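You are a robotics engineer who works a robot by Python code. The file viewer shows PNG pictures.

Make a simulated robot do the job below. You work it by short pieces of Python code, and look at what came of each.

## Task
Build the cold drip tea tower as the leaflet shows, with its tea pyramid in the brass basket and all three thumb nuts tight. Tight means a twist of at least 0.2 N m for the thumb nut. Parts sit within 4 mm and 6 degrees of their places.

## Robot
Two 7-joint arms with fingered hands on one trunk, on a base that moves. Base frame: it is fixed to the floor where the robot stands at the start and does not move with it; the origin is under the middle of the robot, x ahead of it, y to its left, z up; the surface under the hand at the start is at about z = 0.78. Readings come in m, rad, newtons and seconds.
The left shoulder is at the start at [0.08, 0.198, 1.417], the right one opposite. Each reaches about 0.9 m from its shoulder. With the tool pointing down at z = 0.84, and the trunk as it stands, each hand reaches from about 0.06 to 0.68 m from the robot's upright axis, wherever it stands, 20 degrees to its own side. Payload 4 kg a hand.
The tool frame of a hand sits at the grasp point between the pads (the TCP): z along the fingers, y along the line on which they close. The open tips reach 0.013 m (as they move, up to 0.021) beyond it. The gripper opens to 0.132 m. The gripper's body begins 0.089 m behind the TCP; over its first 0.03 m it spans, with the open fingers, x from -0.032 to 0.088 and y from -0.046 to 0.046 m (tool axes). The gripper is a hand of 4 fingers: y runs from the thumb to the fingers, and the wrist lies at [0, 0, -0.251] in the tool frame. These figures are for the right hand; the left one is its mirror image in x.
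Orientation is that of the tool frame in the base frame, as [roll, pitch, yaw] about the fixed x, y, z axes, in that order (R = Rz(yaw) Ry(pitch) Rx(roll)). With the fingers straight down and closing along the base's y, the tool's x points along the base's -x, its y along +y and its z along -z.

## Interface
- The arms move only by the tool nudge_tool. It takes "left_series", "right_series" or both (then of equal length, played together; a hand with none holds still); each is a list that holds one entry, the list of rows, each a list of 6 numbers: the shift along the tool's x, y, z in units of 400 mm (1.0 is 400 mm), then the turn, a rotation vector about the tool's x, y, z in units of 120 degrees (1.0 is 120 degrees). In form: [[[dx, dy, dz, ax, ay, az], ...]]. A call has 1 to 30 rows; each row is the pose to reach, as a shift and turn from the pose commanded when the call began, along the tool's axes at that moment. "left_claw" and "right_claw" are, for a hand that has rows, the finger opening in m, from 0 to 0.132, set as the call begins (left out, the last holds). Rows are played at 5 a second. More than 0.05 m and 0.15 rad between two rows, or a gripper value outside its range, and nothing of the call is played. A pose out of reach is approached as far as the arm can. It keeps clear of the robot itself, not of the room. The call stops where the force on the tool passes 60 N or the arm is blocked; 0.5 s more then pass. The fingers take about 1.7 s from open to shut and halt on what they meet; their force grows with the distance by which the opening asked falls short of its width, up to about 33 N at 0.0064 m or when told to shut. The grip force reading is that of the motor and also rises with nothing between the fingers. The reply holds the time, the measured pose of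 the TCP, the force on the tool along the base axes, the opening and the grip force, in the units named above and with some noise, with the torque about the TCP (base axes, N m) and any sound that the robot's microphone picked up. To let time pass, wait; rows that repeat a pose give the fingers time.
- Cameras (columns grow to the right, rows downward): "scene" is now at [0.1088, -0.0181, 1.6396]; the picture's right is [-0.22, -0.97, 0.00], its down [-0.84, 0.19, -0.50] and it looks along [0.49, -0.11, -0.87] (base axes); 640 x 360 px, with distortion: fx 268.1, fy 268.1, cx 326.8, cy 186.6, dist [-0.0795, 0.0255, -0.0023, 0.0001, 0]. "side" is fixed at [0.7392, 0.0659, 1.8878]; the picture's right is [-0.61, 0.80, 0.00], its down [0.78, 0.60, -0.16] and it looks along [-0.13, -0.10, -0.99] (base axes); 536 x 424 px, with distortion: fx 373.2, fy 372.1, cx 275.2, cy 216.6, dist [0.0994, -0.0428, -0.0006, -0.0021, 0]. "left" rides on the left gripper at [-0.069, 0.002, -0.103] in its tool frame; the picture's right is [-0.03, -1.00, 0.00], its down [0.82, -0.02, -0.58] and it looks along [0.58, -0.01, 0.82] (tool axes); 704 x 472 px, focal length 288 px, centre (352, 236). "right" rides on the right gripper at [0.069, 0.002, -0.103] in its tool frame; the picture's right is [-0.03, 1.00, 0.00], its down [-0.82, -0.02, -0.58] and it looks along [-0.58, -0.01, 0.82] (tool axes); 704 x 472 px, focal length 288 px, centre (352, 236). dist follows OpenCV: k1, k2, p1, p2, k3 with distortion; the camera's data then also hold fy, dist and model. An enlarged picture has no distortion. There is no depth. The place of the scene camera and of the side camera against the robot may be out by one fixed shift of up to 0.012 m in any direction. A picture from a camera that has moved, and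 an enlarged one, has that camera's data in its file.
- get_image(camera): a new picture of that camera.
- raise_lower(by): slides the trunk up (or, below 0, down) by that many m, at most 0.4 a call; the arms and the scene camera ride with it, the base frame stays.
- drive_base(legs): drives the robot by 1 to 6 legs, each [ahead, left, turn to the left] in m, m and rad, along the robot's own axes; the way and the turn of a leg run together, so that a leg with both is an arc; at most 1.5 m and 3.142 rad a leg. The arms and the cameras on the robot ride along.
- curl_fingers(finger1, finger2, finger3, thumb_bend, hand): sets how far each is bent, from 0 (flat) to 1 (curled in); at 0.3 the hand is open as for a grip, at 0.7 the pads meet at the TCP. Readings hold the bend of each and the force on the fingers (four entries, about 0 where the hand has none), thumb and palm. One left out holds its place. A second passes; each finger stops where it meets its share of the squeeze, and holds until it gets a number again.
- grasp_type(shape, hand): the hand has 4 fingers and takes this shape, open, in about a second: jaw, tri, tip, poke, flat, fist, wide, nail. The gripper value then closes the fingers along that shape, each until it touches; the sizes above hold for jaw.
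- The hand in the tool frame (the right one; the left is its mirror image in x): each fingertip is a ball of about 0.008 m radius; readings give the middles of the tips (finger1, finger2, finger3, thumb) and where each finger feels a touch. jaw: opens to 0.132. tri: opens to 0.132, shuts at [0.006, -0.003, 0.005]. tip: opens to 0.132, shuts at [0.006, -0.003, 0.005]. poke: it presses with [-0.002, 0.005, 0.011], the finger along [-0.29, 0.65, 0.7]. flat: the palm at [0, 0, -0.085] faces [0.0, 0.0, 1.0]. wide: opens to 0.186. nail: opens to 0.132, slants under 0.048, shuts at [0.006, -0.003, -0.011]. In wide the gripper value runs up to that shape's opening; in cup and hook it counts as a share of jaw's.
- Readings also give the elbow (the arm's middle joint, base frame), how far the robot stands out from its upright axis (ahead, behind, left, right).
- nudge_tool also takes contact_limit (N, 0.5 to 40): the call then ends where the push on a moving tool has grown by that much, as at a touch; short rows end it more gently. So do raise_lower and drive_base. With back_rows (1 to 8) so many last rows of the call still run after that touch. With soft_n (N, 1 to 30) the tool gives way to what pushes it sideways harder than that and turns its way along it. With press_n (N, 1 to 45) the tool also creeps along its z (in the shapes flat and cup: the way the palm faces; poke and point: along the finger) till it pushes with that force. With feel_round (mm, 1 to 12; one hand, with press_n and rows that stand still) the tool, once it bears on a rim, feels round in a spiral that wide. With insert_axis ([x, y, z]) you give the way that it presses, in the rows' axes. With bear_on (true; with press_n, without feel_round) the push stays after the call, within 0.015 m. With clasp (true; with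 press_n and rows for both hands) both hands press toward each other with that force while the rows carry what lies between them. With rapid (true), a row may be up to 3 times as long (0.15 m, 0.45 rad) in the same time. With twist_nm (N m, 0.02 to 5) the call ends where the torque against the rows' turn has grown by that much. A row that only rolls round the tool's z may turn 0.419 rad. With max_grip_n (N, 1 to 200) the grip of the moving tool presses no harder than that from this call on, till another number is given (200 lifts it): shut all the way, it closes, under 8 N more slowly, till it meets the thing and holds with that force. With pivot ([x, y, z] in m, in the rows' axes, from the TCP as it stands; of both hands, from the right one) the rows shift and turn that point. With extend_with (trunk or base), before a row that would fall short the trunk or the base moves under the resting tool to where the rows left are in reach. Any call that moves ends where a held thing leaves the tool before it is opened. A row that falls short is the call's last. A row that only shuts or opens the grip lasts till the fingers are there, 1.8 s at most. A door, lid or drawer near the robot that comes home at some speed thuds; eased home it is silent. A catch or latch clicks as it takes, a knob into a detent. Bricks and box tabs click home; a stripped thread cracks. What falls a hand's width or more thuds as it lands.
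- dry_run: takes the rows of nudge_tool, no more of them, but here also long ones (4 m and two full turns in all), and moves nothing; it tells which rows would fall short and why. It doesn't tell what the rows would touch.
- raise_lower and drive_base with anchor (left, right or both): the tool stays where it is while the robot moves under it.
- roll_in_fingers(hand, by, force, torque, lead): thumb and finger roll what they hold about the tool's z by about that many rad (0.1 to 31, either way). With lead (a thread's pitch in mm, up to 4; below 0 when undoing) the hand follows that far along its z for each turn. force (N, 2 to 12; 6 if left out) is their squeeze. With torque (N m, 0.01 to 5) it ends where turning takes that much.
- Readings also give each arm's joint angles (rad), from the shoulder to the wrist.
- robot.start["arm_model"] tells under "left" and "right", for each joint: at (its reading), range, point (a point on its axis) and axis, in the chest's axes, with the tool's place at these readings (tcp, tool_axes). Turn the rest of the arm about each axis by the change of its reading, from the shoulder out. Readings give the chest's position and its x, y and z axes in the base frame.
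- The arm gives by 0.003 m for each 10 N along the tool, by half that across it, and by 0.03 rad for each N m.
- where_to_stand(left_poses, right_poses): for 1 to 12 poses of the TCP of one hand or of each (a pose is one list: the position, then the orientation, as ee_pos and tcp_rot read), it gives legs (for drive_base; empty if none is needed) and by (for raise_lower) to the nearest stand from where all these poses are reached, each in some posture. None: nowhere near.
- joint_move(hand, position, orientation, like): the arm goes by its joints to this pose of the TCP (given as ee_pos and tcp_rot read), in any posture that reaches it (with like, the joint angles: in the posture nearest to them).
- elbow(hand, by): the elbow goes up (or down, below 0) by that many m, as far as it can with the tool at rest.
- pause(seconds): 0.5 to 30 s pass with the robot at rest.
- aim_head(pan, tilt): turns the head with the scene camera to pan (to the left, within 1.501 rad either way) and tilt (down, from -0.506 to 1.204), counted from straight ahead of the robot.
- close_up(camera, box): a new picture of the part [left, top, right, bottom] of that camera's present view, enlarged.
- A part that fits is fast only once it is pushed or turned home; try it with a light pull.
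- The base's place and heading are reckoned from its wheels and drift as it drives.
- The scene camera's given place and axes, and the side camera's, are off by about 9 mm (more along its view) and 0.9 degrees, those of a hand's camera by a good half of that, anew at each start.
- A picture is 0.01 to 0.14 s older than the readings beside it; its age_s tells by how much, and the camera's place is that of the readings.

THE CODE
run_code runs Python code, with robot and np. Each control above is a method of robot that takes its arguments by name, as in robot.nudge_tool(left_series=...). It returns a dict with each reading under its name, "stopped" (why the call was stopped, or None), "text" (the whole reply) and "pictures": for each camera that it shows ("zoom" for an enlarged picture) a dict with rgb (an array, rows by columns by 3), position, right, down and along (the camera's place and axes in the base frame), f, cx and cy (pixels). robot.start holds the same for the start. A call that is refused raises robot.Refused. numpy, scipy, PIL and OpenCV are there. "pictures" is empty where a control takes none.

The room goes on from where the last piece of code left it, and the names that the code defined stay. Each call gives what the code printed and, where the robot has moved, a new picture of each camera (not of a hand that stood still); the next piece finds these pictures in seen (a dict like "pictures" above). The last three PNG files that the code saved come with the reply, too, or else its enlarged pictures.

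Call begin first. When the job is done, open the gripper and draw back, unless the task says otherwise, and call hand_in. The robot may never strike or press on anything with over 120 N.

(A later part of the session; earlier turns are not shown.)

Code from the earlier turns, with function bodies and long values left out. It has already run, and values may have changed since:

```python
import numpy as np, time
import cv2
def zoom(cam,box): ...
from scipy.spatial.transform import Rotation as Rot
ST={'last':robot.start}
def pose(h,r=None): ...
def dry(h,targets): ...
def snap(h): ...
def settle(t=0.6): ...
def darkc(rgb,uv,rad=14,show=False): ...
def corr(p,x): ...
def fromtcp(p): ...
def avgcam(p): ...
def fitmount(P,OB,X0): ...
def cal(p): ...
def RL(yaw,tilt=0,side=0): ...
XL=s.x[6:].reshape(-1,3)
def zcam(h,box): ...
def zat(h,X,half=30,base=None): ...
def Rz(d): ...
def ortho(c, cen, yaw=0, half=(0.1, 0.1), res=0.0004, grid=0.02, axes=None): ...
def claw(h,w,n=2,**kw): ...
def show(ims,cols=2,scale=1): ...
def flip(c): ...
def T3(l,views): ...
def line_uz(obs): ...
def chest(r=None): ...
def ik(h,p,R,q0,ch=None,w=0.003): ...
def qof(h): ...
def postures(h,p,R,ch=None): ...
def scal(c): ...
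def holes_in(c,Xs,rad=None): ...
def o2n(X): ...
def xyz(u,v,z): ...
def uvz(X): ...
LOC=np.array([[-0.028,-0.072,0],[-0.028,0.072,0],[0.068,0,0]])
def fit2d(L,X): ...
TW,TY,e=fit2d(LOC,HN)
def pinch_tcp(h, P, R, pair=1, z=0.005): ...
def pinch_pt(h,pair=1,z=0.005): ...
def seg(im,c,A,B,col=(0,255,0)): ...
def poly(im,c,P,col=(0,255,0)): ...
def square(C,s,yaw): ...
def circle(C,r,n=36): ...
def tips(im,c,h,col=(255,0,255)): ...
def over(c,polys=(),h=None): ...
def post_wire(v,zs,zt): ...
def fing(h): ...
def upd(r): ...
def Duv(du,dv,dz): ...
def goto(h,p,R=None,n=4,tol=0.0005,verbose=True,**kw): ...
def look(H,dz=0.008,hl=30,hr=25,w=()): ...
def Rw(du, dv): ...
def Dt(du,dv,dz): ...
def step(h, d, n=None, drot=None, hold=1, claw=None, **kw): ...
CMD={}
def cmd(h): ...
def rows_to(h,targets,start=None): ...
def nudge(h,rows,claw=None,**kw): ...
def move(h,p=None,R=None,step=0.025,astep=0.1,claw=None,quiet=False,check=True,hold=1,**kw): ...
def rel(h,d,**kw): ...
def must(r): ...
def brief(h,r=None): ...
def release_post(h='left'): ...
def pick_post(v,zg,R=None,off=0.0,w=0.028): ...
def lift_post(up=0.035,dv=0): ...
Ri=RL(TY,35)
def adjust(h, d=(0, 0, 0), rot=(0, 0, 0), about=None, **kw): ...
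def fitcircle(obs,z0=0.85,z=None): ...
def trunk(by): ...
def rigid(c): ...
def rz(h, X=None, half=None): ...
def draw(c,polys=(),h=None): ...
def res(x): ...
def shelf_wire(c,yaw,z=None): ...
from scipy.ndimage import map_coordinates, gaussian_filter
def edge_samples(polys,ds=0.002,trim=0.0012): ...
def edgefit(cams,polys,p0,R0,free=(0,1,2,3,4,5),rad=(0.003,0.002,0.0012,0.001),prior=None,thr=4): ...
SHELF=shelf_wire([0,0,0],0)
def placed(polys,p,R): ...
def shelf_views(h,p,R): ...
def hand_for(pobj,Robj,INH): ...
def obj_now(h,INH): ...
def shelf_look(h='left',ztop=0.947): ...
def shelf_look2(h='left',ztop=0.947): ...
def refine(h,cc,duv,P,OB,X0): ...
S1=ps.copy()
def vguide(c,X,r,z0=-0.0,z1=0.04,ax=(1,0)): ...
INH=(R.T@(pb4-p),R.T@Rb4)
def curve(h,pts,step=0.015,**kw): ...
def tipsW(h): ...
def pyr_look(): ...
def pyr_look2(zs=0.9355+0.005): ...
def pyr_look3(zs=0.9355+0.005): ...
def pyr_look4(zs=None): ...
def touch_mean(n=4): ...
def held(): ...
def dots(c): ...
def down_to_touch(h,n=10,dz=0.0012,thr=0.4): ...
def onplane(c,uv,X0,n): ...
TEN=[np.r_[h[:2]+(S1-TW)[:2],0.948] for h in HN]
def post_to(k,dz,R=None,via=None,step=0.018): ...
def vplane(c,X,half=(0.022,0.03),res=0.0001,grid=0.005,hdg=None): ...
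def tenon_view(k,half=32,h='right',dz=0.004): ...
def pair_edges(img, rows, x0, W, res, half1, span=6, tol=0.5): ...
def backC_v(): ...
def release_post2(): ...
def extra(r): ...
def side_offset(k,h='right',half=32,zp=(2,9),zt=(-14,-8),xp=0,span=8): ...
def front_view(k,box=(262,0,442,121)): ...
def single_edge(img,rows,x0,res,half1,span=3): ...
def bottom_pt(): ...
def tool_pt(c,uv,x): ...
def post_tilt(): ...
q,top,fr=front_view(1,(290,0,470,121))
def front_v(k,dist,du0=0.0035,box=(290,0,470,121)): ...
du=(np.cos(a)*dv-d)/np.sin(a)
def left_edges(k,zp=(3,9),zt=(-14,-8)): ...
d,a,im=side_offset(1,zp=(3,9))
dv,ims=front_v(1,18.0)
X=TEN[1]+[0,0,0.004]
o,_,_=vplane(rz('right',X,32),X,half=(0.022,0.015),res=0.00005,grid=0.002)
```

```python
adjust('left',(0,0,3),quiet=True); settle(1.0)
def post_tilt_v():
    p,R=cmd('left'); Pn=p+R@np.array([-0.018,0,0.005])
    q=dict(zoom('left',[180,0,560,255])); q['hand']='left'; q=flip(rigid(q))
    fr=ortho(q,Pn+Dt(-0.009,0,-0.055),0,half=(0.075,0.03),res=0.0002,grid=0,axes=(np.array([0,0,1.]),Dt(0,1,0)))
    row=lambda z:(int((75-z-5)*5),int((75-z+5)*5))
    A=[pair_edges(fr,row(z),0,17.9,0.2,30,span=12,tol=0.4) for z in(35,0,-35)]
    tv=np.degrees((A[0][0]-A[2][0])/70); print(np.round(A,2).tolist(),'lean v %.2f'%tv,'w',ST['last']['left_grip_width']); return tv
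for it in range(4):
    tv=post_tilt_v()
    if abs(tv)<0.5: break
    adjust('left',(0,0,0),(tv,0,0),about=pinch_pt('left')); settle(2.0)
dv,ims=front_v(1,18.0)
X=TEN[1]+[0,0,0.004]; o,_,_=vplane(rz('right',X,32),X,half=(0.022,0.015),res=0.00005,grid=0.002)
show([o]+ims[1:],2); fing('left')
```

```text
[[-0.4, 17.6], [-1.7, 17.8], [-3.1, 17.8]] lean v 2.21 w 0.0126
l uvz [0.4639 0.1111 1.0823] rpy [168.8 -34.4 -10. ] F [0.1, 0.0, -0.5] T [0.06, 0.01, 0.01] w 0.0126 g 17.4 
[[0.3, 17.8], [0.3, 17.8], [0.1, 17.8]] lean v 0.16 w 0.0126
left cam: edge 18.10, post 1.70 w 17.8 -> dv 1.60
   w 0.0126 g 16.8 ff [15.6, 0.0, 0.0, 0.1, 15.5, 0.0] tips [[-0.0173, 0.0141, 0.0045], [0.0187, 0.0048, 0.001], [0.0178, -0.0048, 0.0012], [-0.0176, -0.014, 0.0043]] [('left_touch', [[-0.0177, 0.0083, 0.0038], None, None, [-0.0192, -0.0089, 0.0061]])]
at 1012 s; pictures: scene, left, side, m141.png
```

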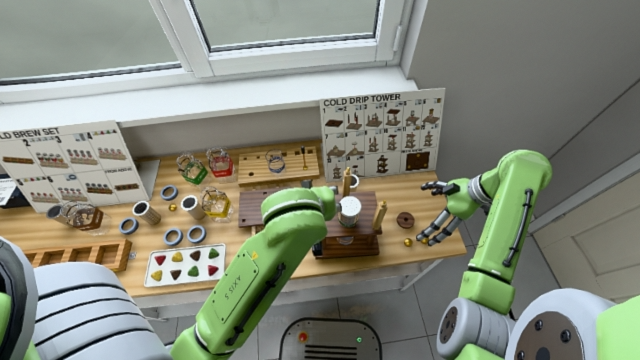

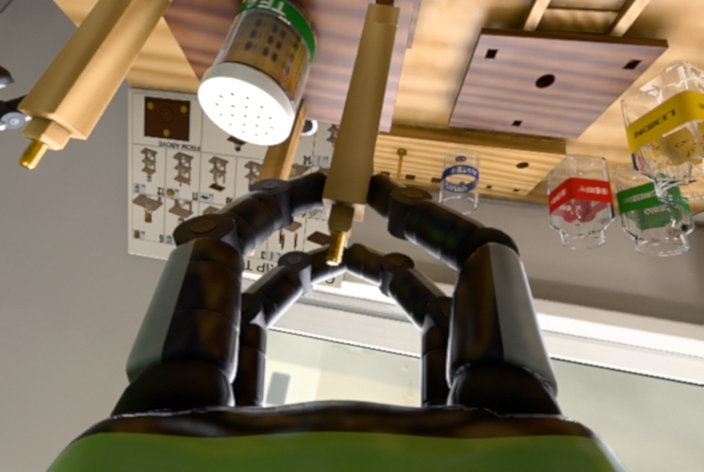

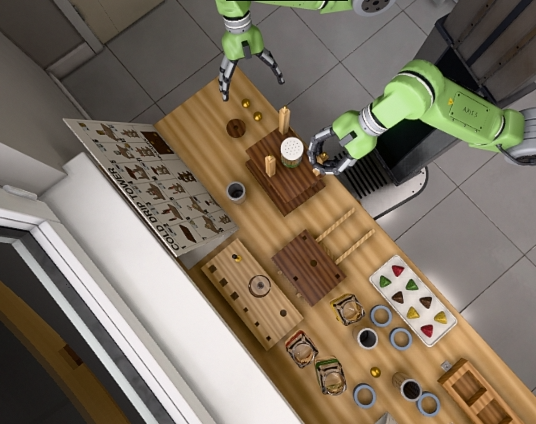

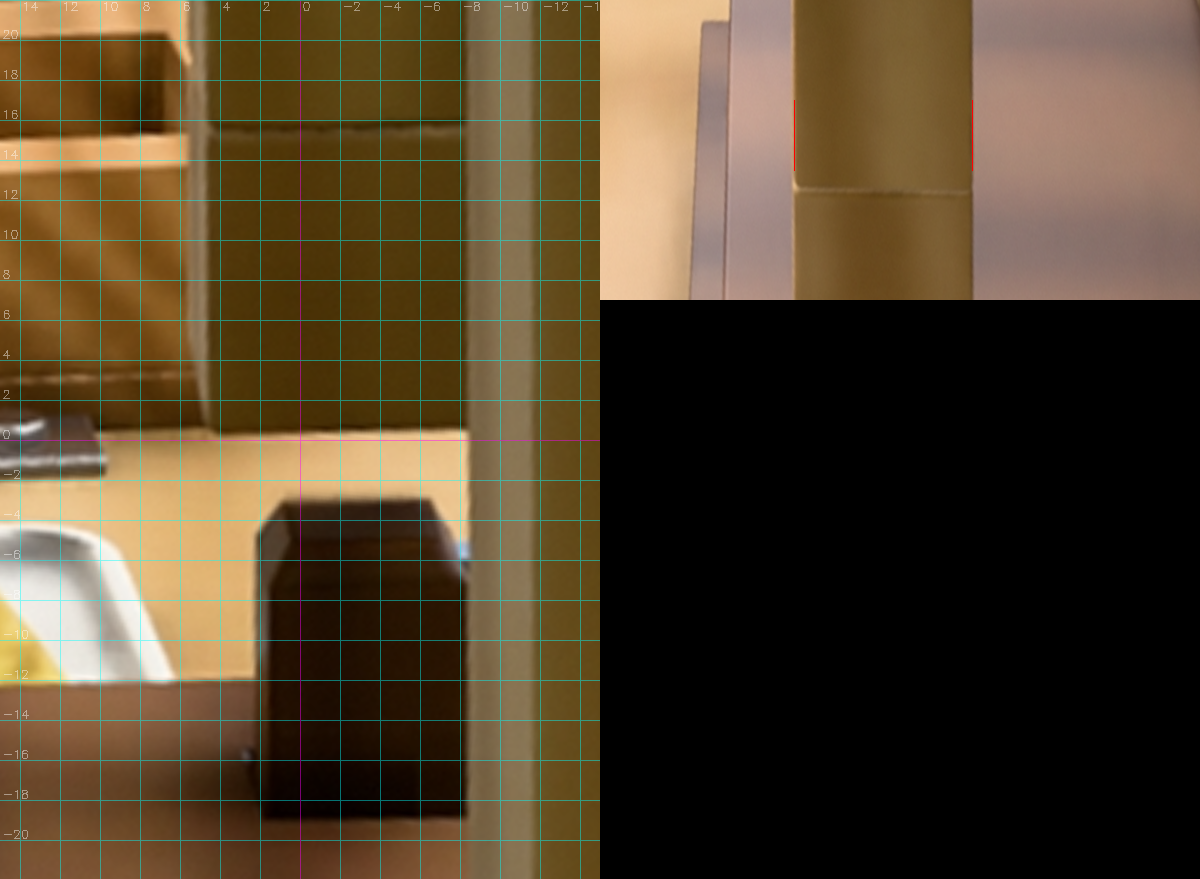

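```python
adjust('left',(-0.8,-1.6,-1)); settle(1.0)
dv,ims=front_v(1,18.0)
X=TEN[1]+[0,0,0.004]; o,_,_=vplane(rz('right',X,32),X,half=(0.022,0.015),res=0.00005,grid=0.002)
show([o]+ims[1:],2); post_tilt_v()
```

```text
l uvz [0.4622 0.1096 1.0804] rpy [168.8 -34.4 -10. ] F [-0.3, -0.3, -0.4] T [0.01, -0.01, -0.03] w 0.0128 g 16.5 
left cam: edge 18.70, post 0.15 w 17.9 -> dv -0.55
[[0.3, 17.8], [0.3, 17.8], [0.3, 17.8]] lean v 0.00 w 0.0128
at 1014 s; pictures: scene, side, m142.png
```

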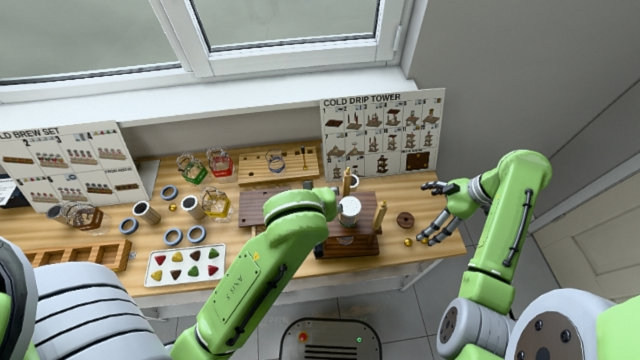

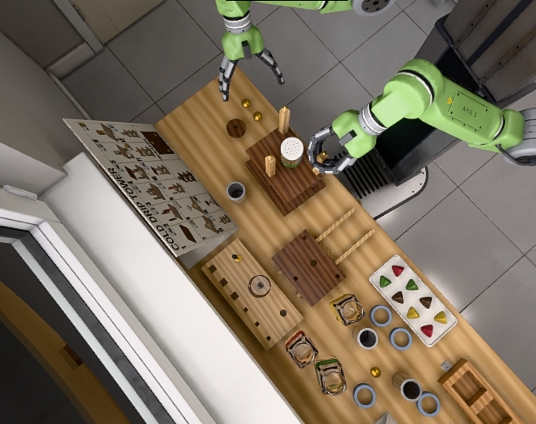

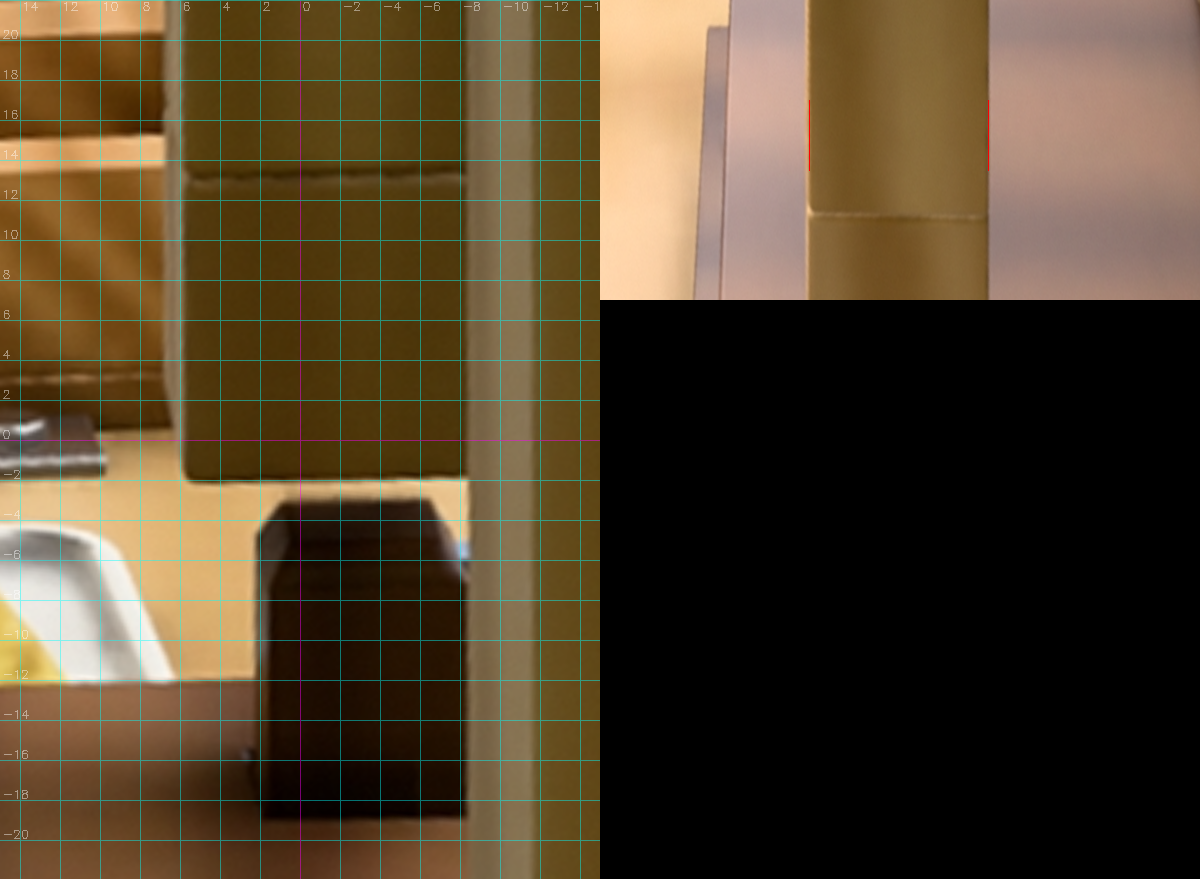

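```python
adjust('left',(0.3,0.35,0),quiet=True); settle(0.5)
dv,ims=front_v(1,18.0)
z0=pose('left')[0][2]
r=rel('left',[0,0,-0.020],step=0.0013,hold=1,check=False,contact_limit=4); print('went down',round((z0-pose('left')[0][2])*1000,1))
c,o,_=tenon_view(1)
show([o,rz('left')['rgb']],2)
```

```text
left cam: edge 18.40, post 0.50 w 18.0 -> dv 0.10
l uvz [0.4618 0.1093 1.0754] rpy [168.8 -34.4 -10. ] F [0.4, 0.4, 1.4] T [0.02, 0.03, 0.0] w 0.013 g 17.3 STOP stopped in row 8 (left hand): the force on the tool changed by as much as w
went down 5.4
view heading in tower axes 85.2 dist 0.397
at 1018 s; pictures: scene, left, side, m143.png
```

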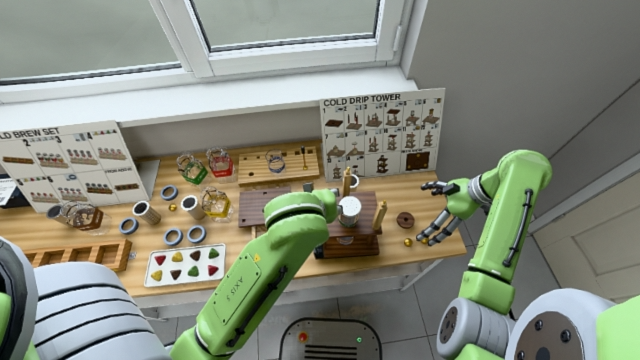

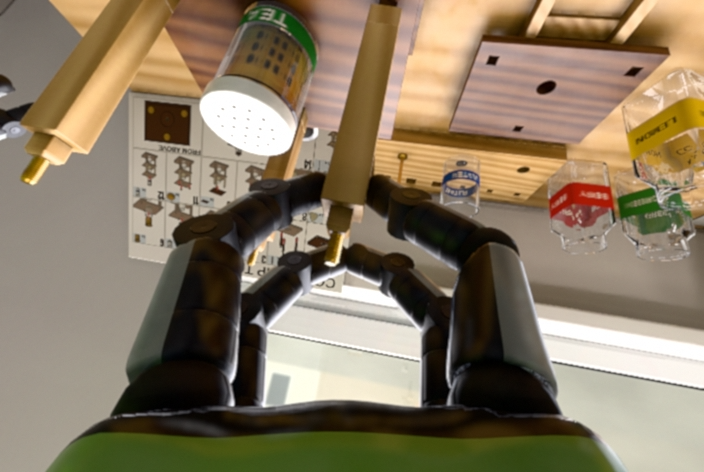

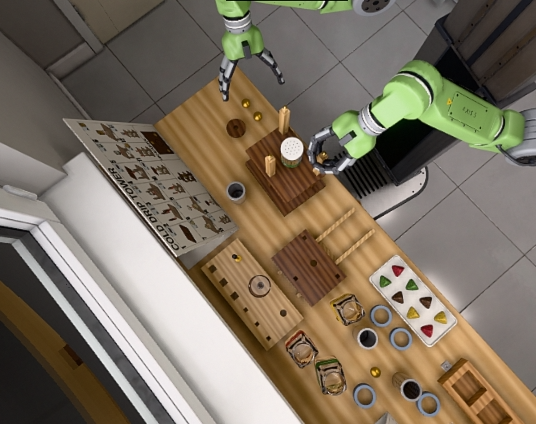

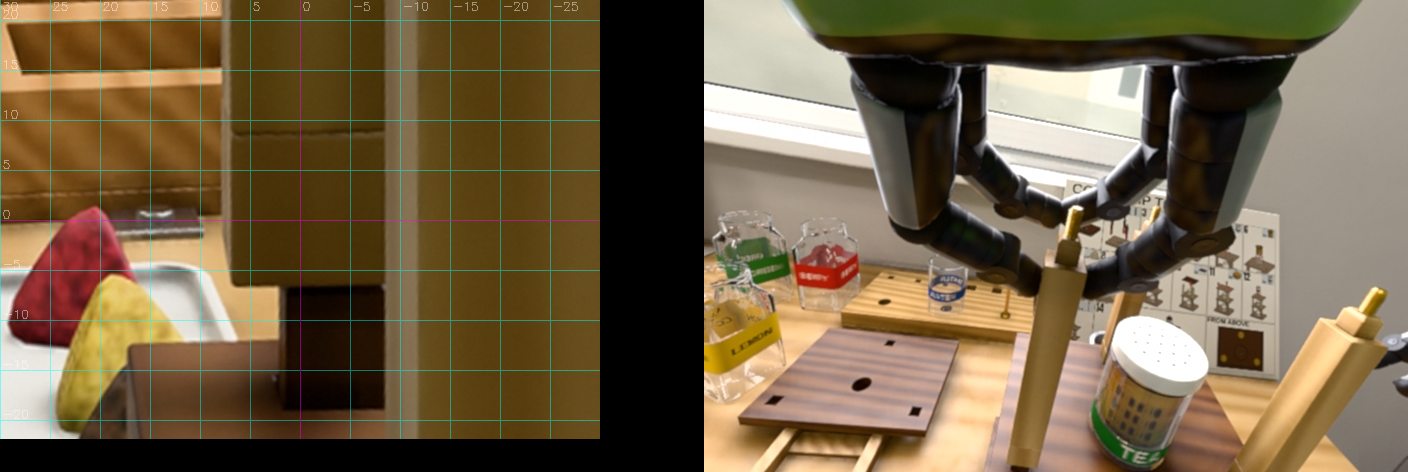

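```python
def du_B(dv):
    X=TEN[1]+[0,0,0.004]; o,left,ang=vplane(rz('right',X,32),X,grid=0); row=lambda z:(int((22-z[1])*10),int((22-z[0])*10))
    et=single_edge(o,row((-11,-7.5)),2.3,0.1,30,span=1.5)
    # leftmost strong edge of the post
    g=gaussian_filter(o[row((4,11))[0]:row((4,11))[1]].astype(float).mean(0),(1,0)); d=np.r_[0,np.linalg.norm(g[2:]-g[:-2],axis=1),0]; xs=30-0.1*np.arange(len(d))
    m=np.where((xs<11)&(xs>3)&(d>0.4*d[(xs<11)&(xs>3)].max()))[0]; i=m[0]; i+=np.argmax(d[i:i+4]); ep=xs[i]
    for e,z in((et,(-11,-7)),(ep,(4,11))): cv2.line(o,(int(round((30-e)*10)),row(z)[0]),(int(round((30-e)*10)),row(z)[1]),(255,0,0),1)
    a=np.radians(ang); du=(np.cos(a)*dv-(ep-et-4.1))/np.sin(a); print('edges',round(ep,2),round(et,2),'du %.2f'%du); return du,o
adjust('left',(0,0,4),quiet=True); adjust('left',(1.5,0,0),quiet=True); adjust('left',(0,0,-1.5),quiet=True,step=0.001); settle()
for it in range(5):
    dv,ims=front_v(1,18.0); du,o=du_B(dv)
    if max(abs(du),abs(dv))<0.35: break
    adjust('left',(-0.8*du,-0.8*dv,0),quiet=True); settle()
brief('left'); post_tilt_v()
show([o]+ims[1:],2)
```

```text
left cam: edge 18.30, post 0.30 w 17.8 -> dv -0.00
edges 5.2 2.3 du 1.20
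left cam: edge 18.60, post 0.15 w 18.1 -> dv -0.45
edges 6.2 2.3 du 0.16
left cam: edge 17.60, post 0.50 w 18.0 -> dv 0.90
edges 7.2 2.3 du -0.73
left cam: edge 18.20, post -0.15 w 17.9 -> dv -0.35
edges 6.1 2.2 du 0.17
left cam: edge 18.40, post 0.10 w 18.0 -> dv -0.30
edges 6.2 2.3 du 0.18
l uvz [0.463  0.1095 1.0781] rpy [168.8 -34.4 -10. ] F [-0.1, 0.3, -0.3] T [0.0, -0.01, 0.04] w 0.0135 g 17.2 
[[0.2, 17.6], [0.3, 17.8], [0.5, 17.8]] lean v -0.25 w 0.0135
at 1029 s; pictures: scene, side, m144.png
```

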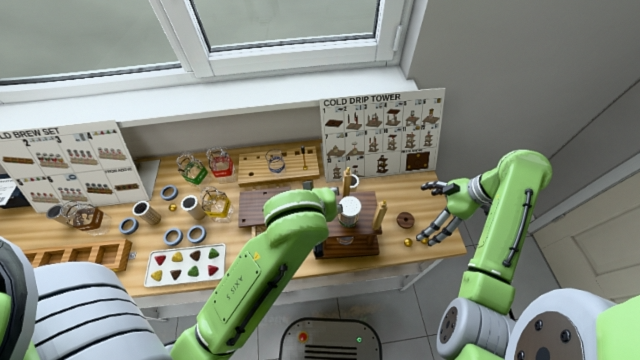

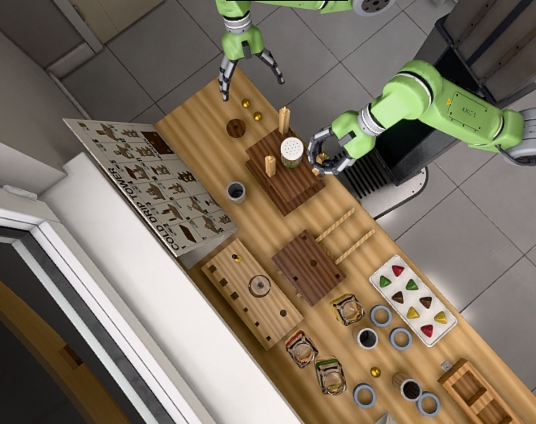

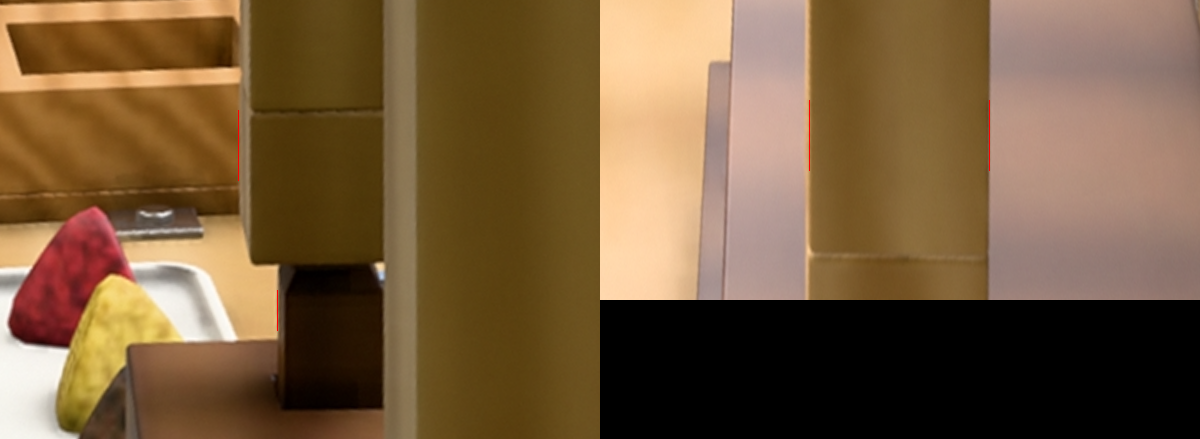

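```python
z0=pose('left')[0][2]
r=rel('left',[0,0,-0.018],step=0.0013,hold=1,check=False,contact_limit=4); print('went down',round((z0-pose('left')[0][2])*1000,1))
c,o,_=tenon_view(1)
show([o,rz('left')['rgb']],2)
```

```text
l uvz [0.464  0.1099 1.0762] rpy [168.8 -34.4 -10. ] F [0.1, -0.3, 1.0] T [0.03, 0.01, 0.0] w 0.0135 g 17.0 STOP stopped in row 5 (left hand): the force on the tool changed by as much as w
went down 1.9
view heading in tower axes 85.2 dist 0.397
at 1031 s; pictures: scene, side, m145.png
```

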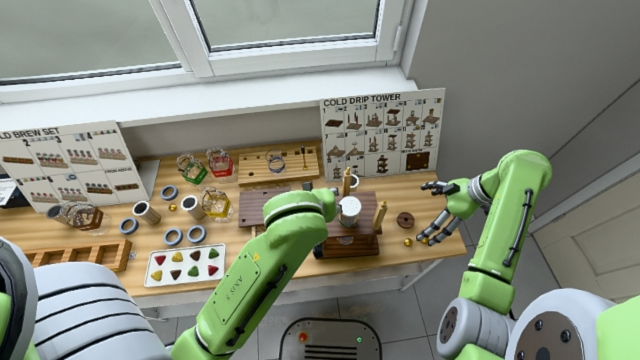

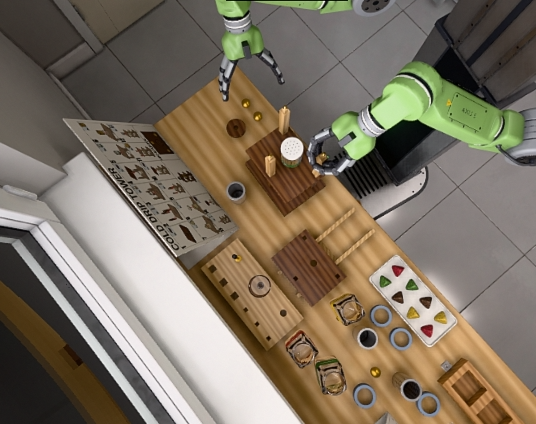

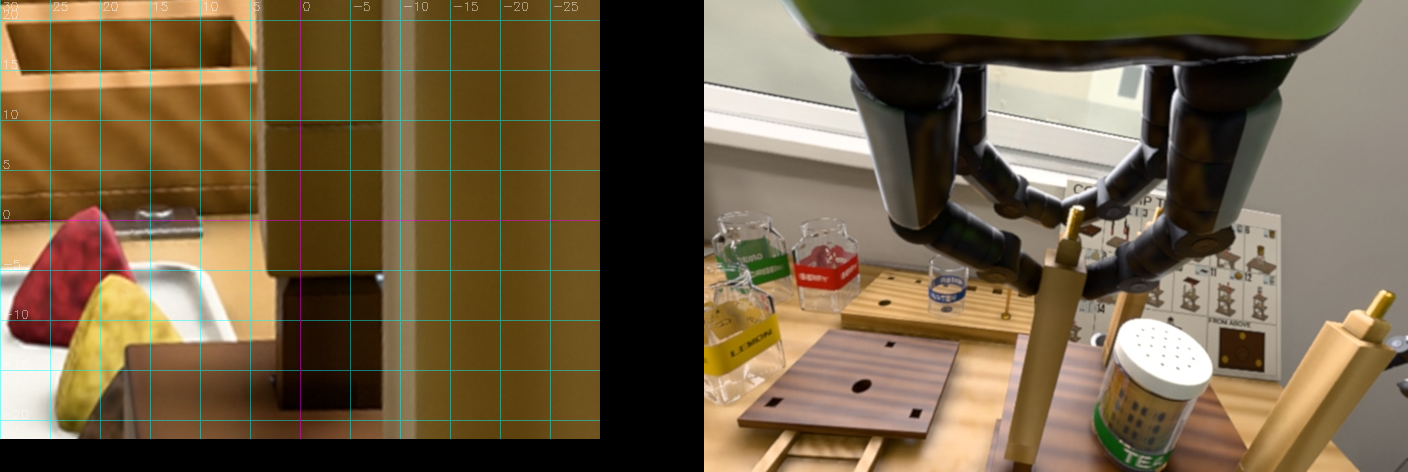

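```python
def trunk_down(by,limit=4,h='left'):
    z0=pose(h)[0][2]; keep={k:(CMD[k][0]-pose(k)[0],CMD[k][1]) for k in CMD}
    r=upd(robot.raise_lower(by=-by,contact_limit=limit)); extra(r); CMD.clear()
    print('trunk: went down %.1f mm'%((z0-pose(h)[0][2])*1000),r['stopped'],r['chest position']); brief(h); return r
adjust('left',(0,0,3.5),quiet=True); adjust('left',(-1.8,0,0),quiet=True); settle()
for it in range(8):
    dv,ims=front_v(1,18.0); du,o=du_B(dv)
    if max(abs(du),abs(dv))<0.35: break
    adjust('left',(-0.7*du,-0.7*dv,0),quiet=True); settle()
if max(abs(du),abs(dv))<0.35: trunk_down(0.02)
c,o2,_=tenon_view(1)
show([o,o2],2)
```

```text
left cam: edge 19.70, post 1.65 w 17.9 -> dv -0.05
edges 6.1 2.3 du 0.30
  >> stopped: the force on the tool changed by as much as was asked; the commanded pose is now the measured one
trunk: went down 15.3 mm the force on the tool changed by as much as was asked; the commanded pose is now the measured one [0.0924, 0.1211, 1.3755]
l uvz [0.4619 0.1079 1.0631] rpy [168.7 -34.4 -10. ] F [1.0, 0.8, 1.9] T [0.05, 0.01, 0.01] w 0.0135 g 17.0 STOP the force on the tool changed by as much as was asked; the commanded pose i
view heading in tower axes 85.2 dist 0.394
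at 1035 s; pictures: scene, right, left, side, m146.png
```

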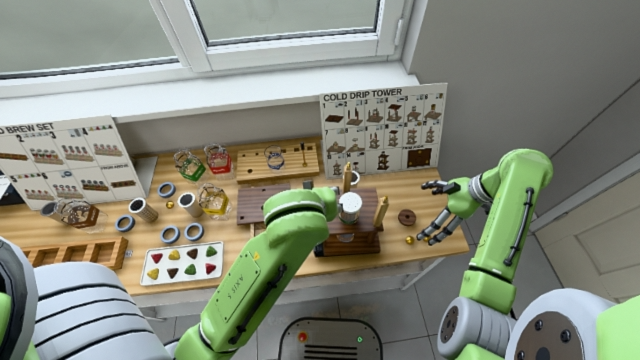

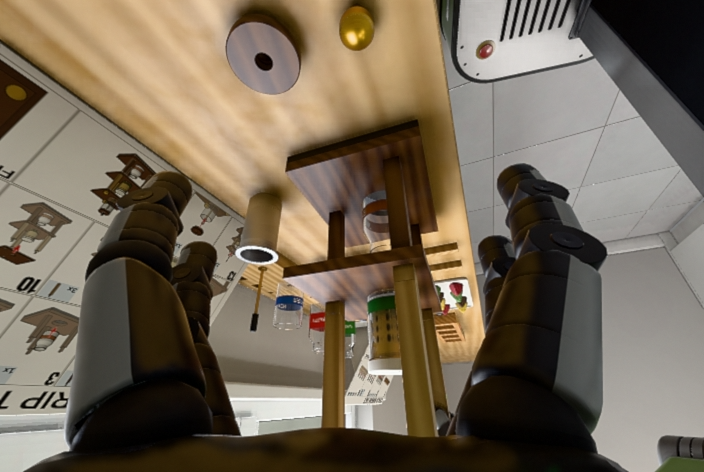

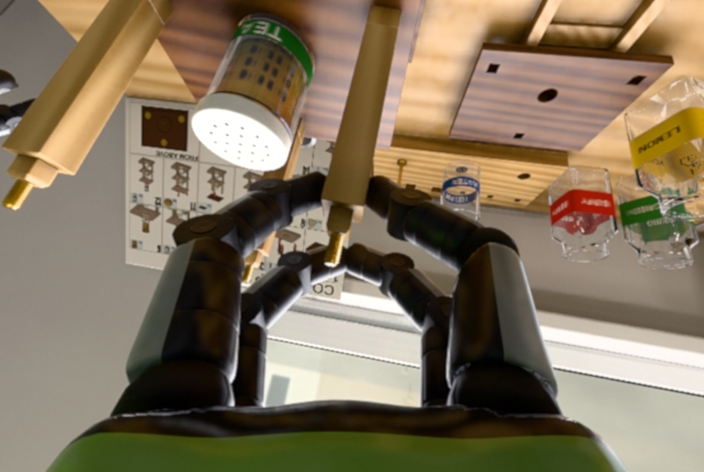

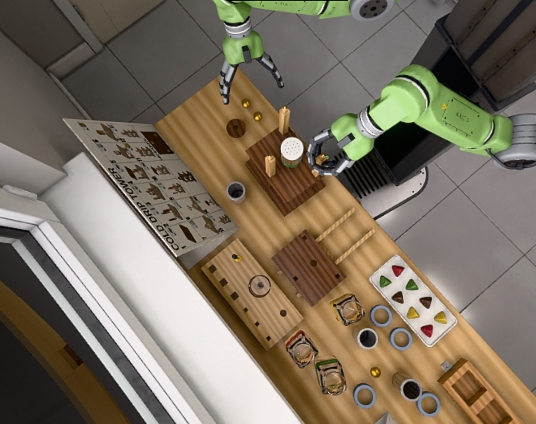

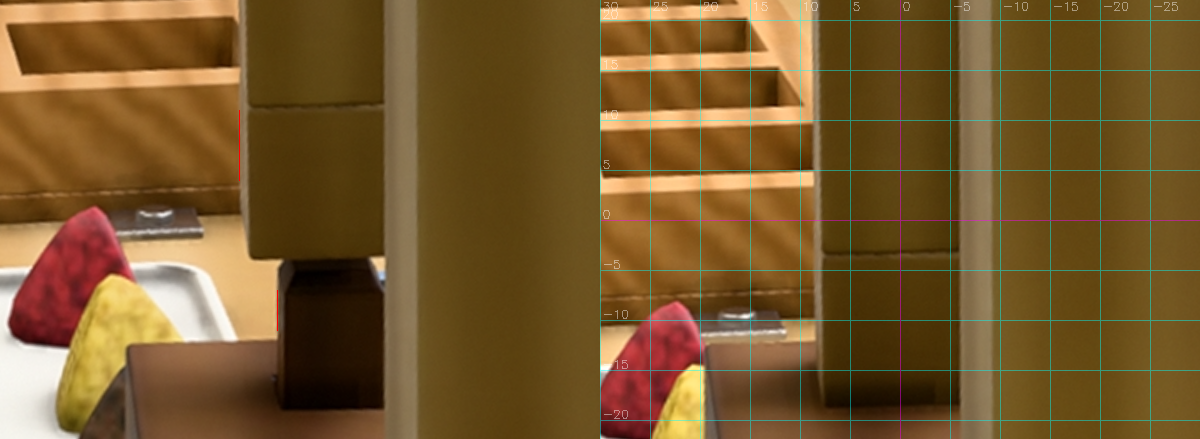

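```python
claw('left',0.036,6); p,R=cmd('left'); must(move('left',p-R[:,2]*0.04,step=0.008,contact_limit=4,quiet=True)); must(rel('left',[0,0,0.02],step=0.015,quiet=True))
must(curve('left',[(pinch_tcp('left',xyz(0.46,0.22,1.10),Ri),Ri)],step=0.015))
show([rz('right',xyz(0.47,0.03,0.99),130)['rgb'],rz('left')['rgb']],2)
print(INH); print([np.round(np.array(s)[:4]*1000,1).tolist() for s in SHELF]); print([uvz(o2n(x)) for x in XL[7:11]])
```

```text
l uvz [0.4705 0.2202 1.1125] rpy [179.9 -34.7 -15.6] F [-0.7, 0.1, 0.0] T [0.02, 0.03, 0.01] w 0.0362 g 0.1 
(array([-0.0005,  0.0006, -0.0062]), array([[-0.2767, -0.9605, -0.0289],
       [-0.9609,  0.2763,  0.0164],
       [-0.0078,  0.0323, -0.9994]]))
[[[85.0, 90.0, 0.0], [85.0, -90.0, 0.0], [-48.0, -90.0, 0.0], [-48.0, 90.0, 0.0]], [[9.7, 0.0, 0.0], [9.6, 1.7, 0.0], [9.1, 3.3, 0.0], [8.4, 4.8, 0.0]], [[-22.5, -66.5, 0.0], [-22.5, -77.5, 0.0], [-33.5, -77.5, 0.0], [-33.5, -66.5, 0.0]], [[-22.5, 77.5, 0.0], [-22.5, 66.5, 0.0], [-33.5, 66.5, 0.0], [-33.5, 77.5, 0.0]], [[73.5, 5.5, 0.0], [73.5, -5.5, 0.0], [62.5, -5.5, 0.0], [62.5, 5.5, 0.0]]]
[array([0.5688, 0.2158, 0.8067]), array([0.5693, 0.3604, 0.8033]), array([0.6665, 0.2887, 0.8043]), array([0.5964, 0.2878, 0.8065])]
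at 1043 s; pictures: scene, left, side, m147.png
```

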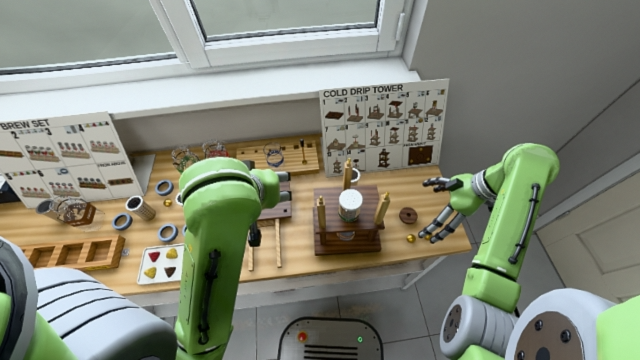

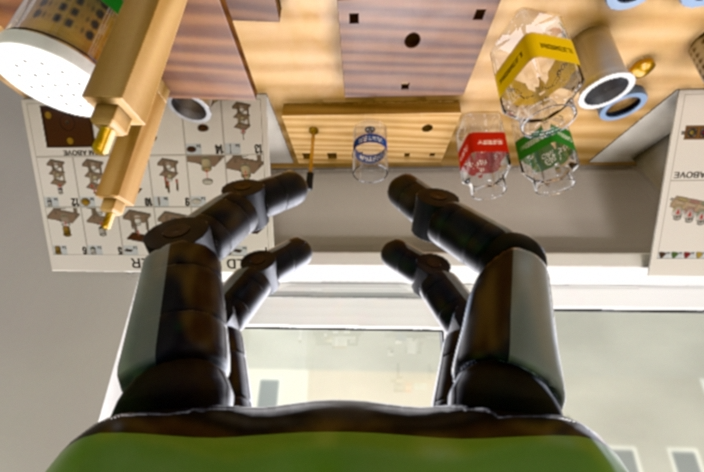

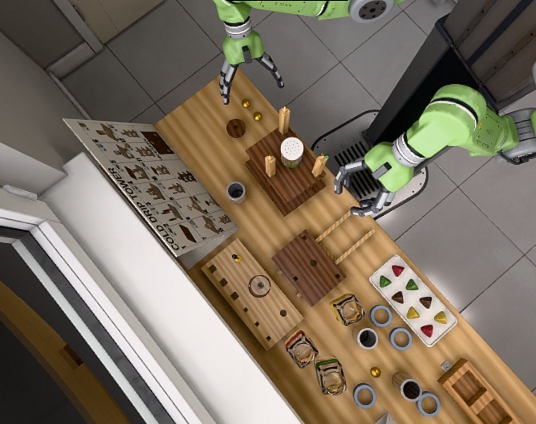

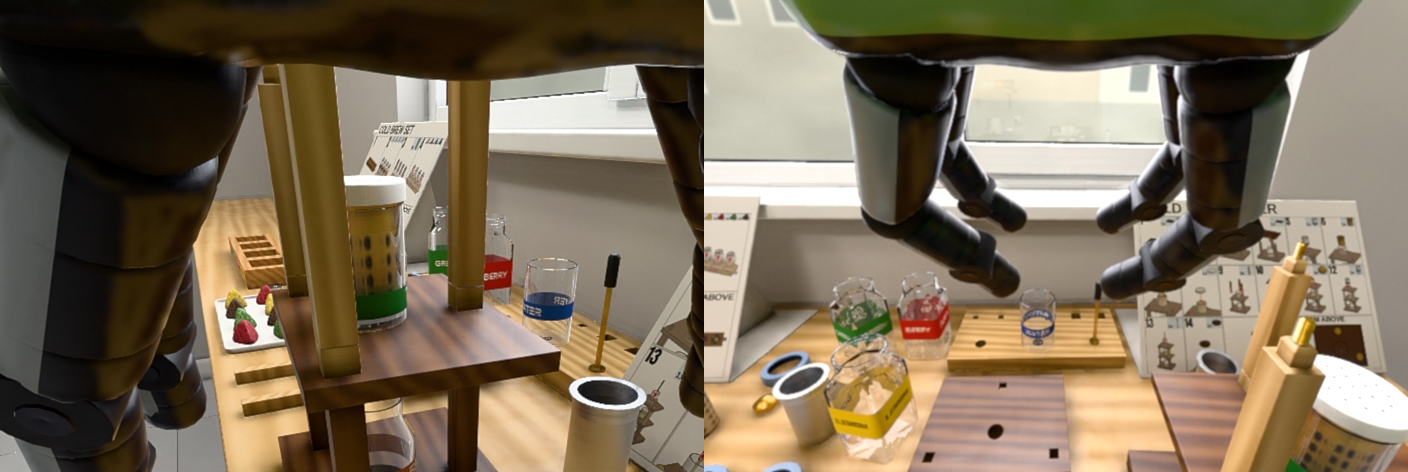

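```python
r=upd(robot.raise_lower(by=0.05)); CMD.clear(); print(r['chest position'],r['trunk travel left (down, up)'])
Rs=RL(TY-90,0); Tc=np.r_[S1[:2],0]+Dt(0.002,0.0,0)
for z in (1.06,1.10,1.115,1.13): print(z,dry('left',[(xyz(0.52,0.24,1.08),RL(TY-45,15)),(xyz(0.55,0.20,1.08),Rs),(Tc+Dt(0.018,0,z),Rs)]))
print(where:=robot.where_to_stand(left_poses=[list(Tc+Dt(0.018,0,1.13))+list(Rot.from_matrix(Rs).as_euler('xyz')),list(xyz(0.614,0.288,0.805))+list(Rot.from_matrix(Rs).as_euler('xyz'))])['text'])
```

```text
[0.0923, 0.1225, 1.4094] [-0.823, 0.017]
1.06 every row is in reach
1.1 every row is in reach
1.115 every row is in reach
1.13 left hand would fall short: row 3 (row 3: joint 3, 6 at its end (1 is at the shoulder); short by 0.069 m and 0.0 rad; another posture of the arm reaches the last pose; with extend_with the robot looks for a place from which the rows are in reach)
legs: [[0.0, 0.15, 0.0]]
by: -0.1
at 1044 s; pictures: scene, right, left, side
```

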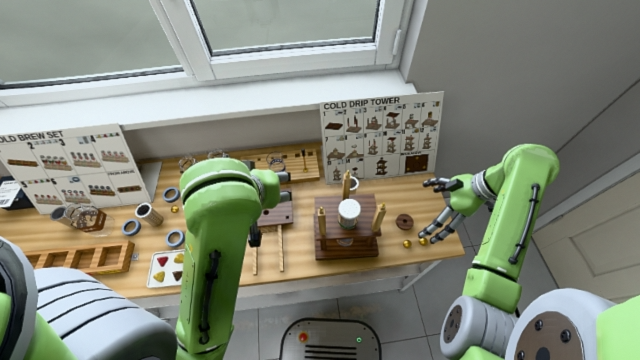

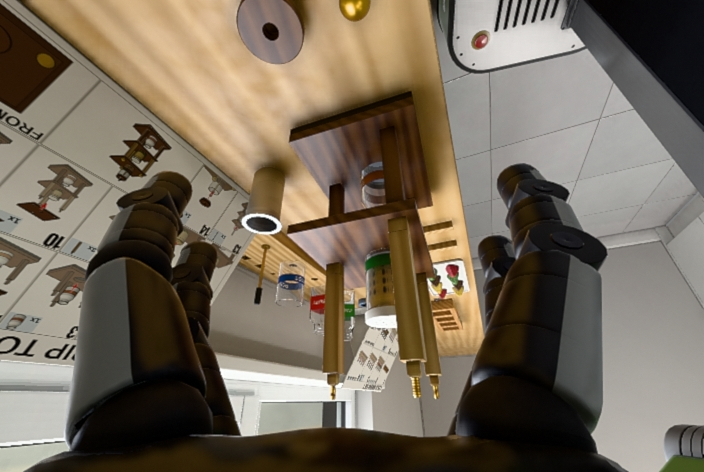

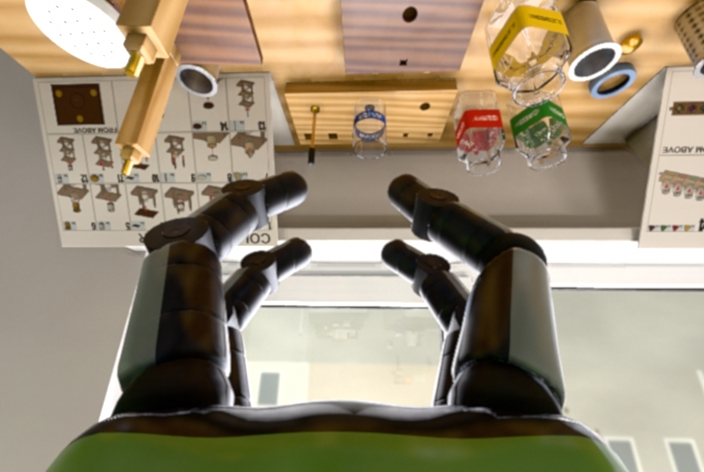

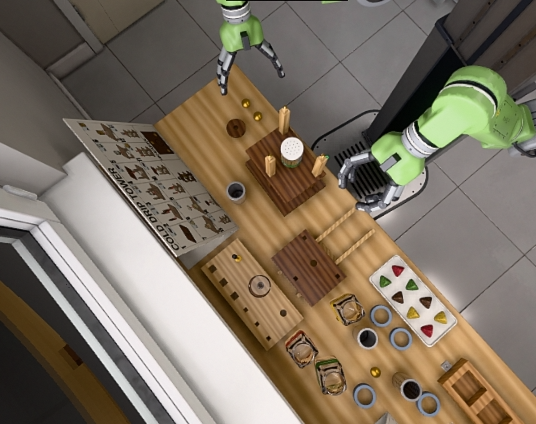

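```python
hdg=ST['last']['robot x, y, heading'][2]; d=Rz(-np.degrees(hdg))@Duv(-0.12,0,0)
r=upd(robot.drive_base(legs=[[float(d[0]),float(d[1]),0.0]])); CMD.clear(); extra(r); print(r['robot x, y, heading'],r['stopped'])
must(curve('left',[(xyz(0.45,0.24,1.13),RL(TY-45,20)),(xyz(0.50,0.14,1.14),RL(TY-90,5)),(Tc+Dt(0.018,0.03,1.14),Rs)],step=0.02))
claw('left',0.132,3); settle()
cT=rz('left')
TP=[np.r_[(Tc+Rz(TY)@l)[:2],1.060] for l in LOC]
cs=[rz('left',t,45) for t in TP]
show([cT['rgb']]+[draw(c,[square(t,0.018,TY)]) for c,t in zip(cs,TP)],2)
```

```text
[-0.0249, 0.1478, -0.389] None
l uvz [0.4973 0.0635 1.139 ] rpy [-180.     0.2 -106.1] F [1.1, -0.2, 0.4] T [-0.03, 0.0, 0.02] w 0.0362 g 0.0
at 1055 s; pictures: scene, right, left, side, m148.png
```

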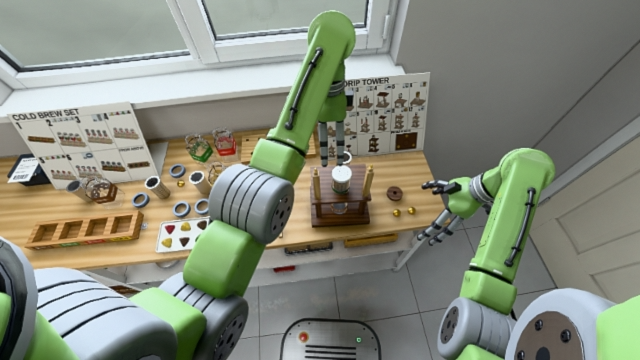

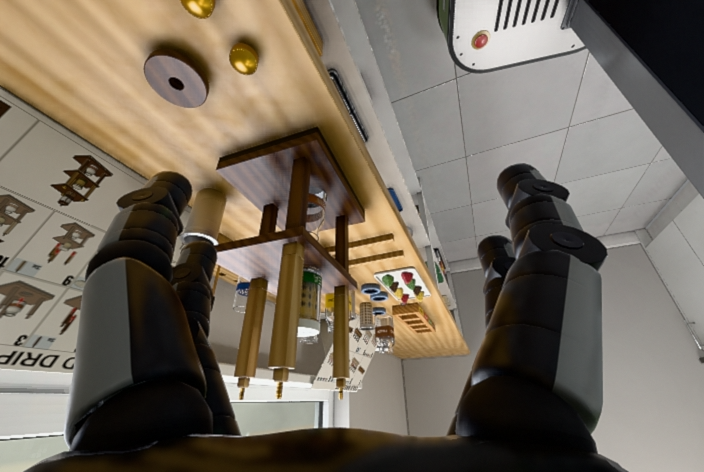

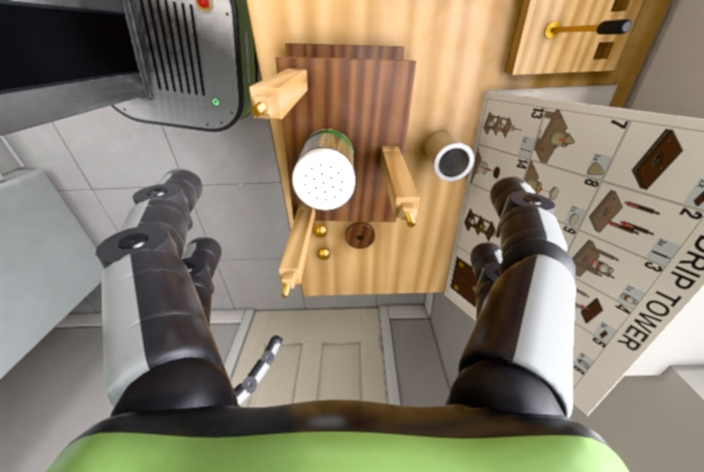

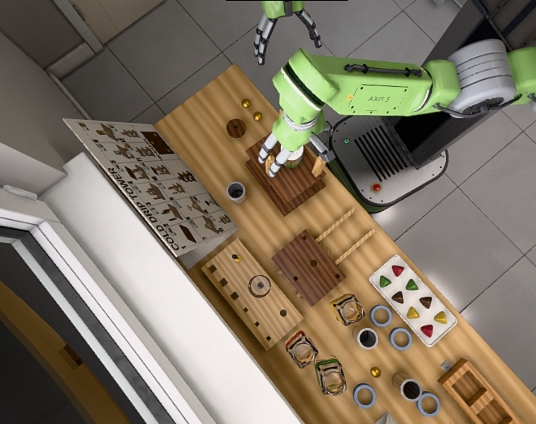

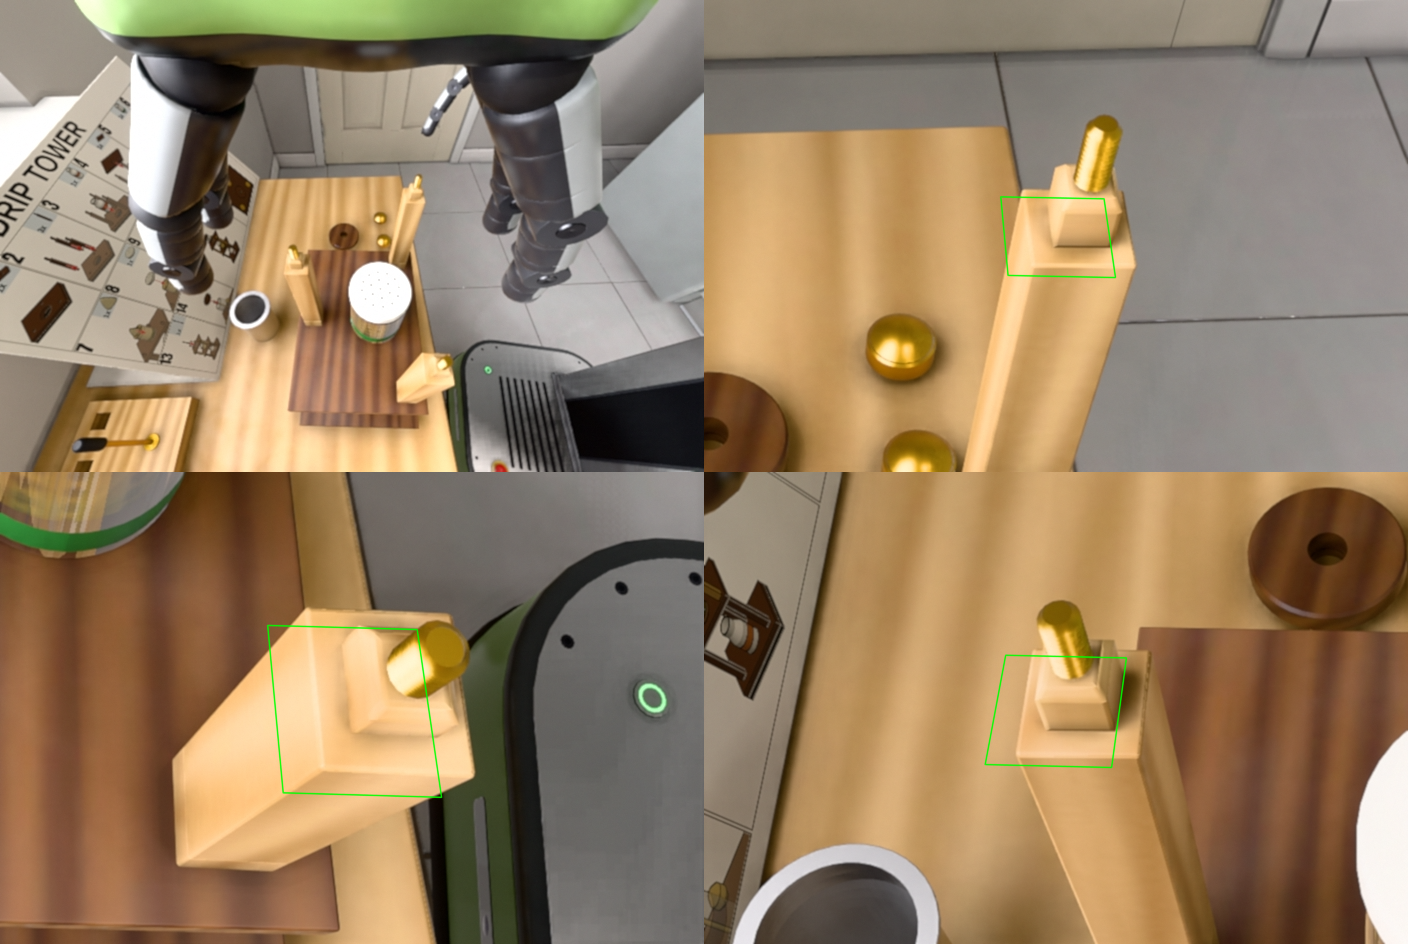

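```python
TP=[t+Dt(-0.0042,-0.002,0) for t in TP]
must(rel('left',Dt(-0.03,-0.05,0.0),step=0.012,hold=2)); settle()
cs2=[rz('left',t,45) for t in TP]
sqL=[[np.array([a,b,0])*0.0089 for a,b in((1,1),(1,-1),(-1,-1),(-1,1))]]
PF=[];ims=[]
for k in range(3):
    out=[]
    for c in (cs[k],cs2[k]):
        p,R=edgefit([c],sqL,TP[k],Rz(TY),free=(0,1,5),rad=(0.002,0.0012,0.0008,0.0006)); out.append(p); ims.append(draw(c,placed(sqL,p,R)))
    PF.append(out)
PF=np.array(PF)
for j in (0,1):
    t,th,res=fit2d(np.array(LOC),PF[:,j]); print(uvz(t),round(th,2),(Rz(TY).T@res.T*1000).T.round(2).tolist())
show(ims,2,0.8) if False else show([cv2.resize(i,None,fx=0.75,fy=0.75) for i in ims],2)
```

```text
l uvz [0.4641 0.0139 1.1394] rpy [-180.     0.2 -106.1] F [0.7, 0.0, -0.2] T [-0.01, -0.02, 0.06] w 0.1308 g 0.0 
fit n 25 med mm 0.077 shift(tower) mm [0.49 0.13 0.  ] rot deg [0.   0.   0.09]
fit n 19 med mm 0.087 shift(tower) mm [0.   1.41 0.  ] rot deg [0.   0.   2.72]
fit n 30 med mm 0.058 shift(tower) mm [-0.86 -0.09  0.  ] rot deg [ 0.    0.   -0.76]
fit n 13 med mm 0.023 shift(tower) mm [0.84 1.11 0.  ] rot deg [ 0.    0.   -0.78]
fit n 29 med mm 0.071 shift(tower) mm [0.43 0.73 0.  ] rot deg [0.   0.   0.99]
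fit n 29 med mm 0.139 shift(tower) mm [2.14 2.04 0.  ] rot deg [0.   0.   2.43]
[0.4694 0.0327 1.06  ] -15.52 [[-0.15, 0.15, 0.0], [-0.26, -0.07, 0.0], [0.41, -0.08, 0.0]]
[0.4705 0.0339 1.06  ] -16.05 [[-0.95, -0.13, 0.0], [-0.2, -0.43, 0.0], [1.14, 0.56, 0.0]]
at 1057 s; pictures: scene, left, side, m149.png
```

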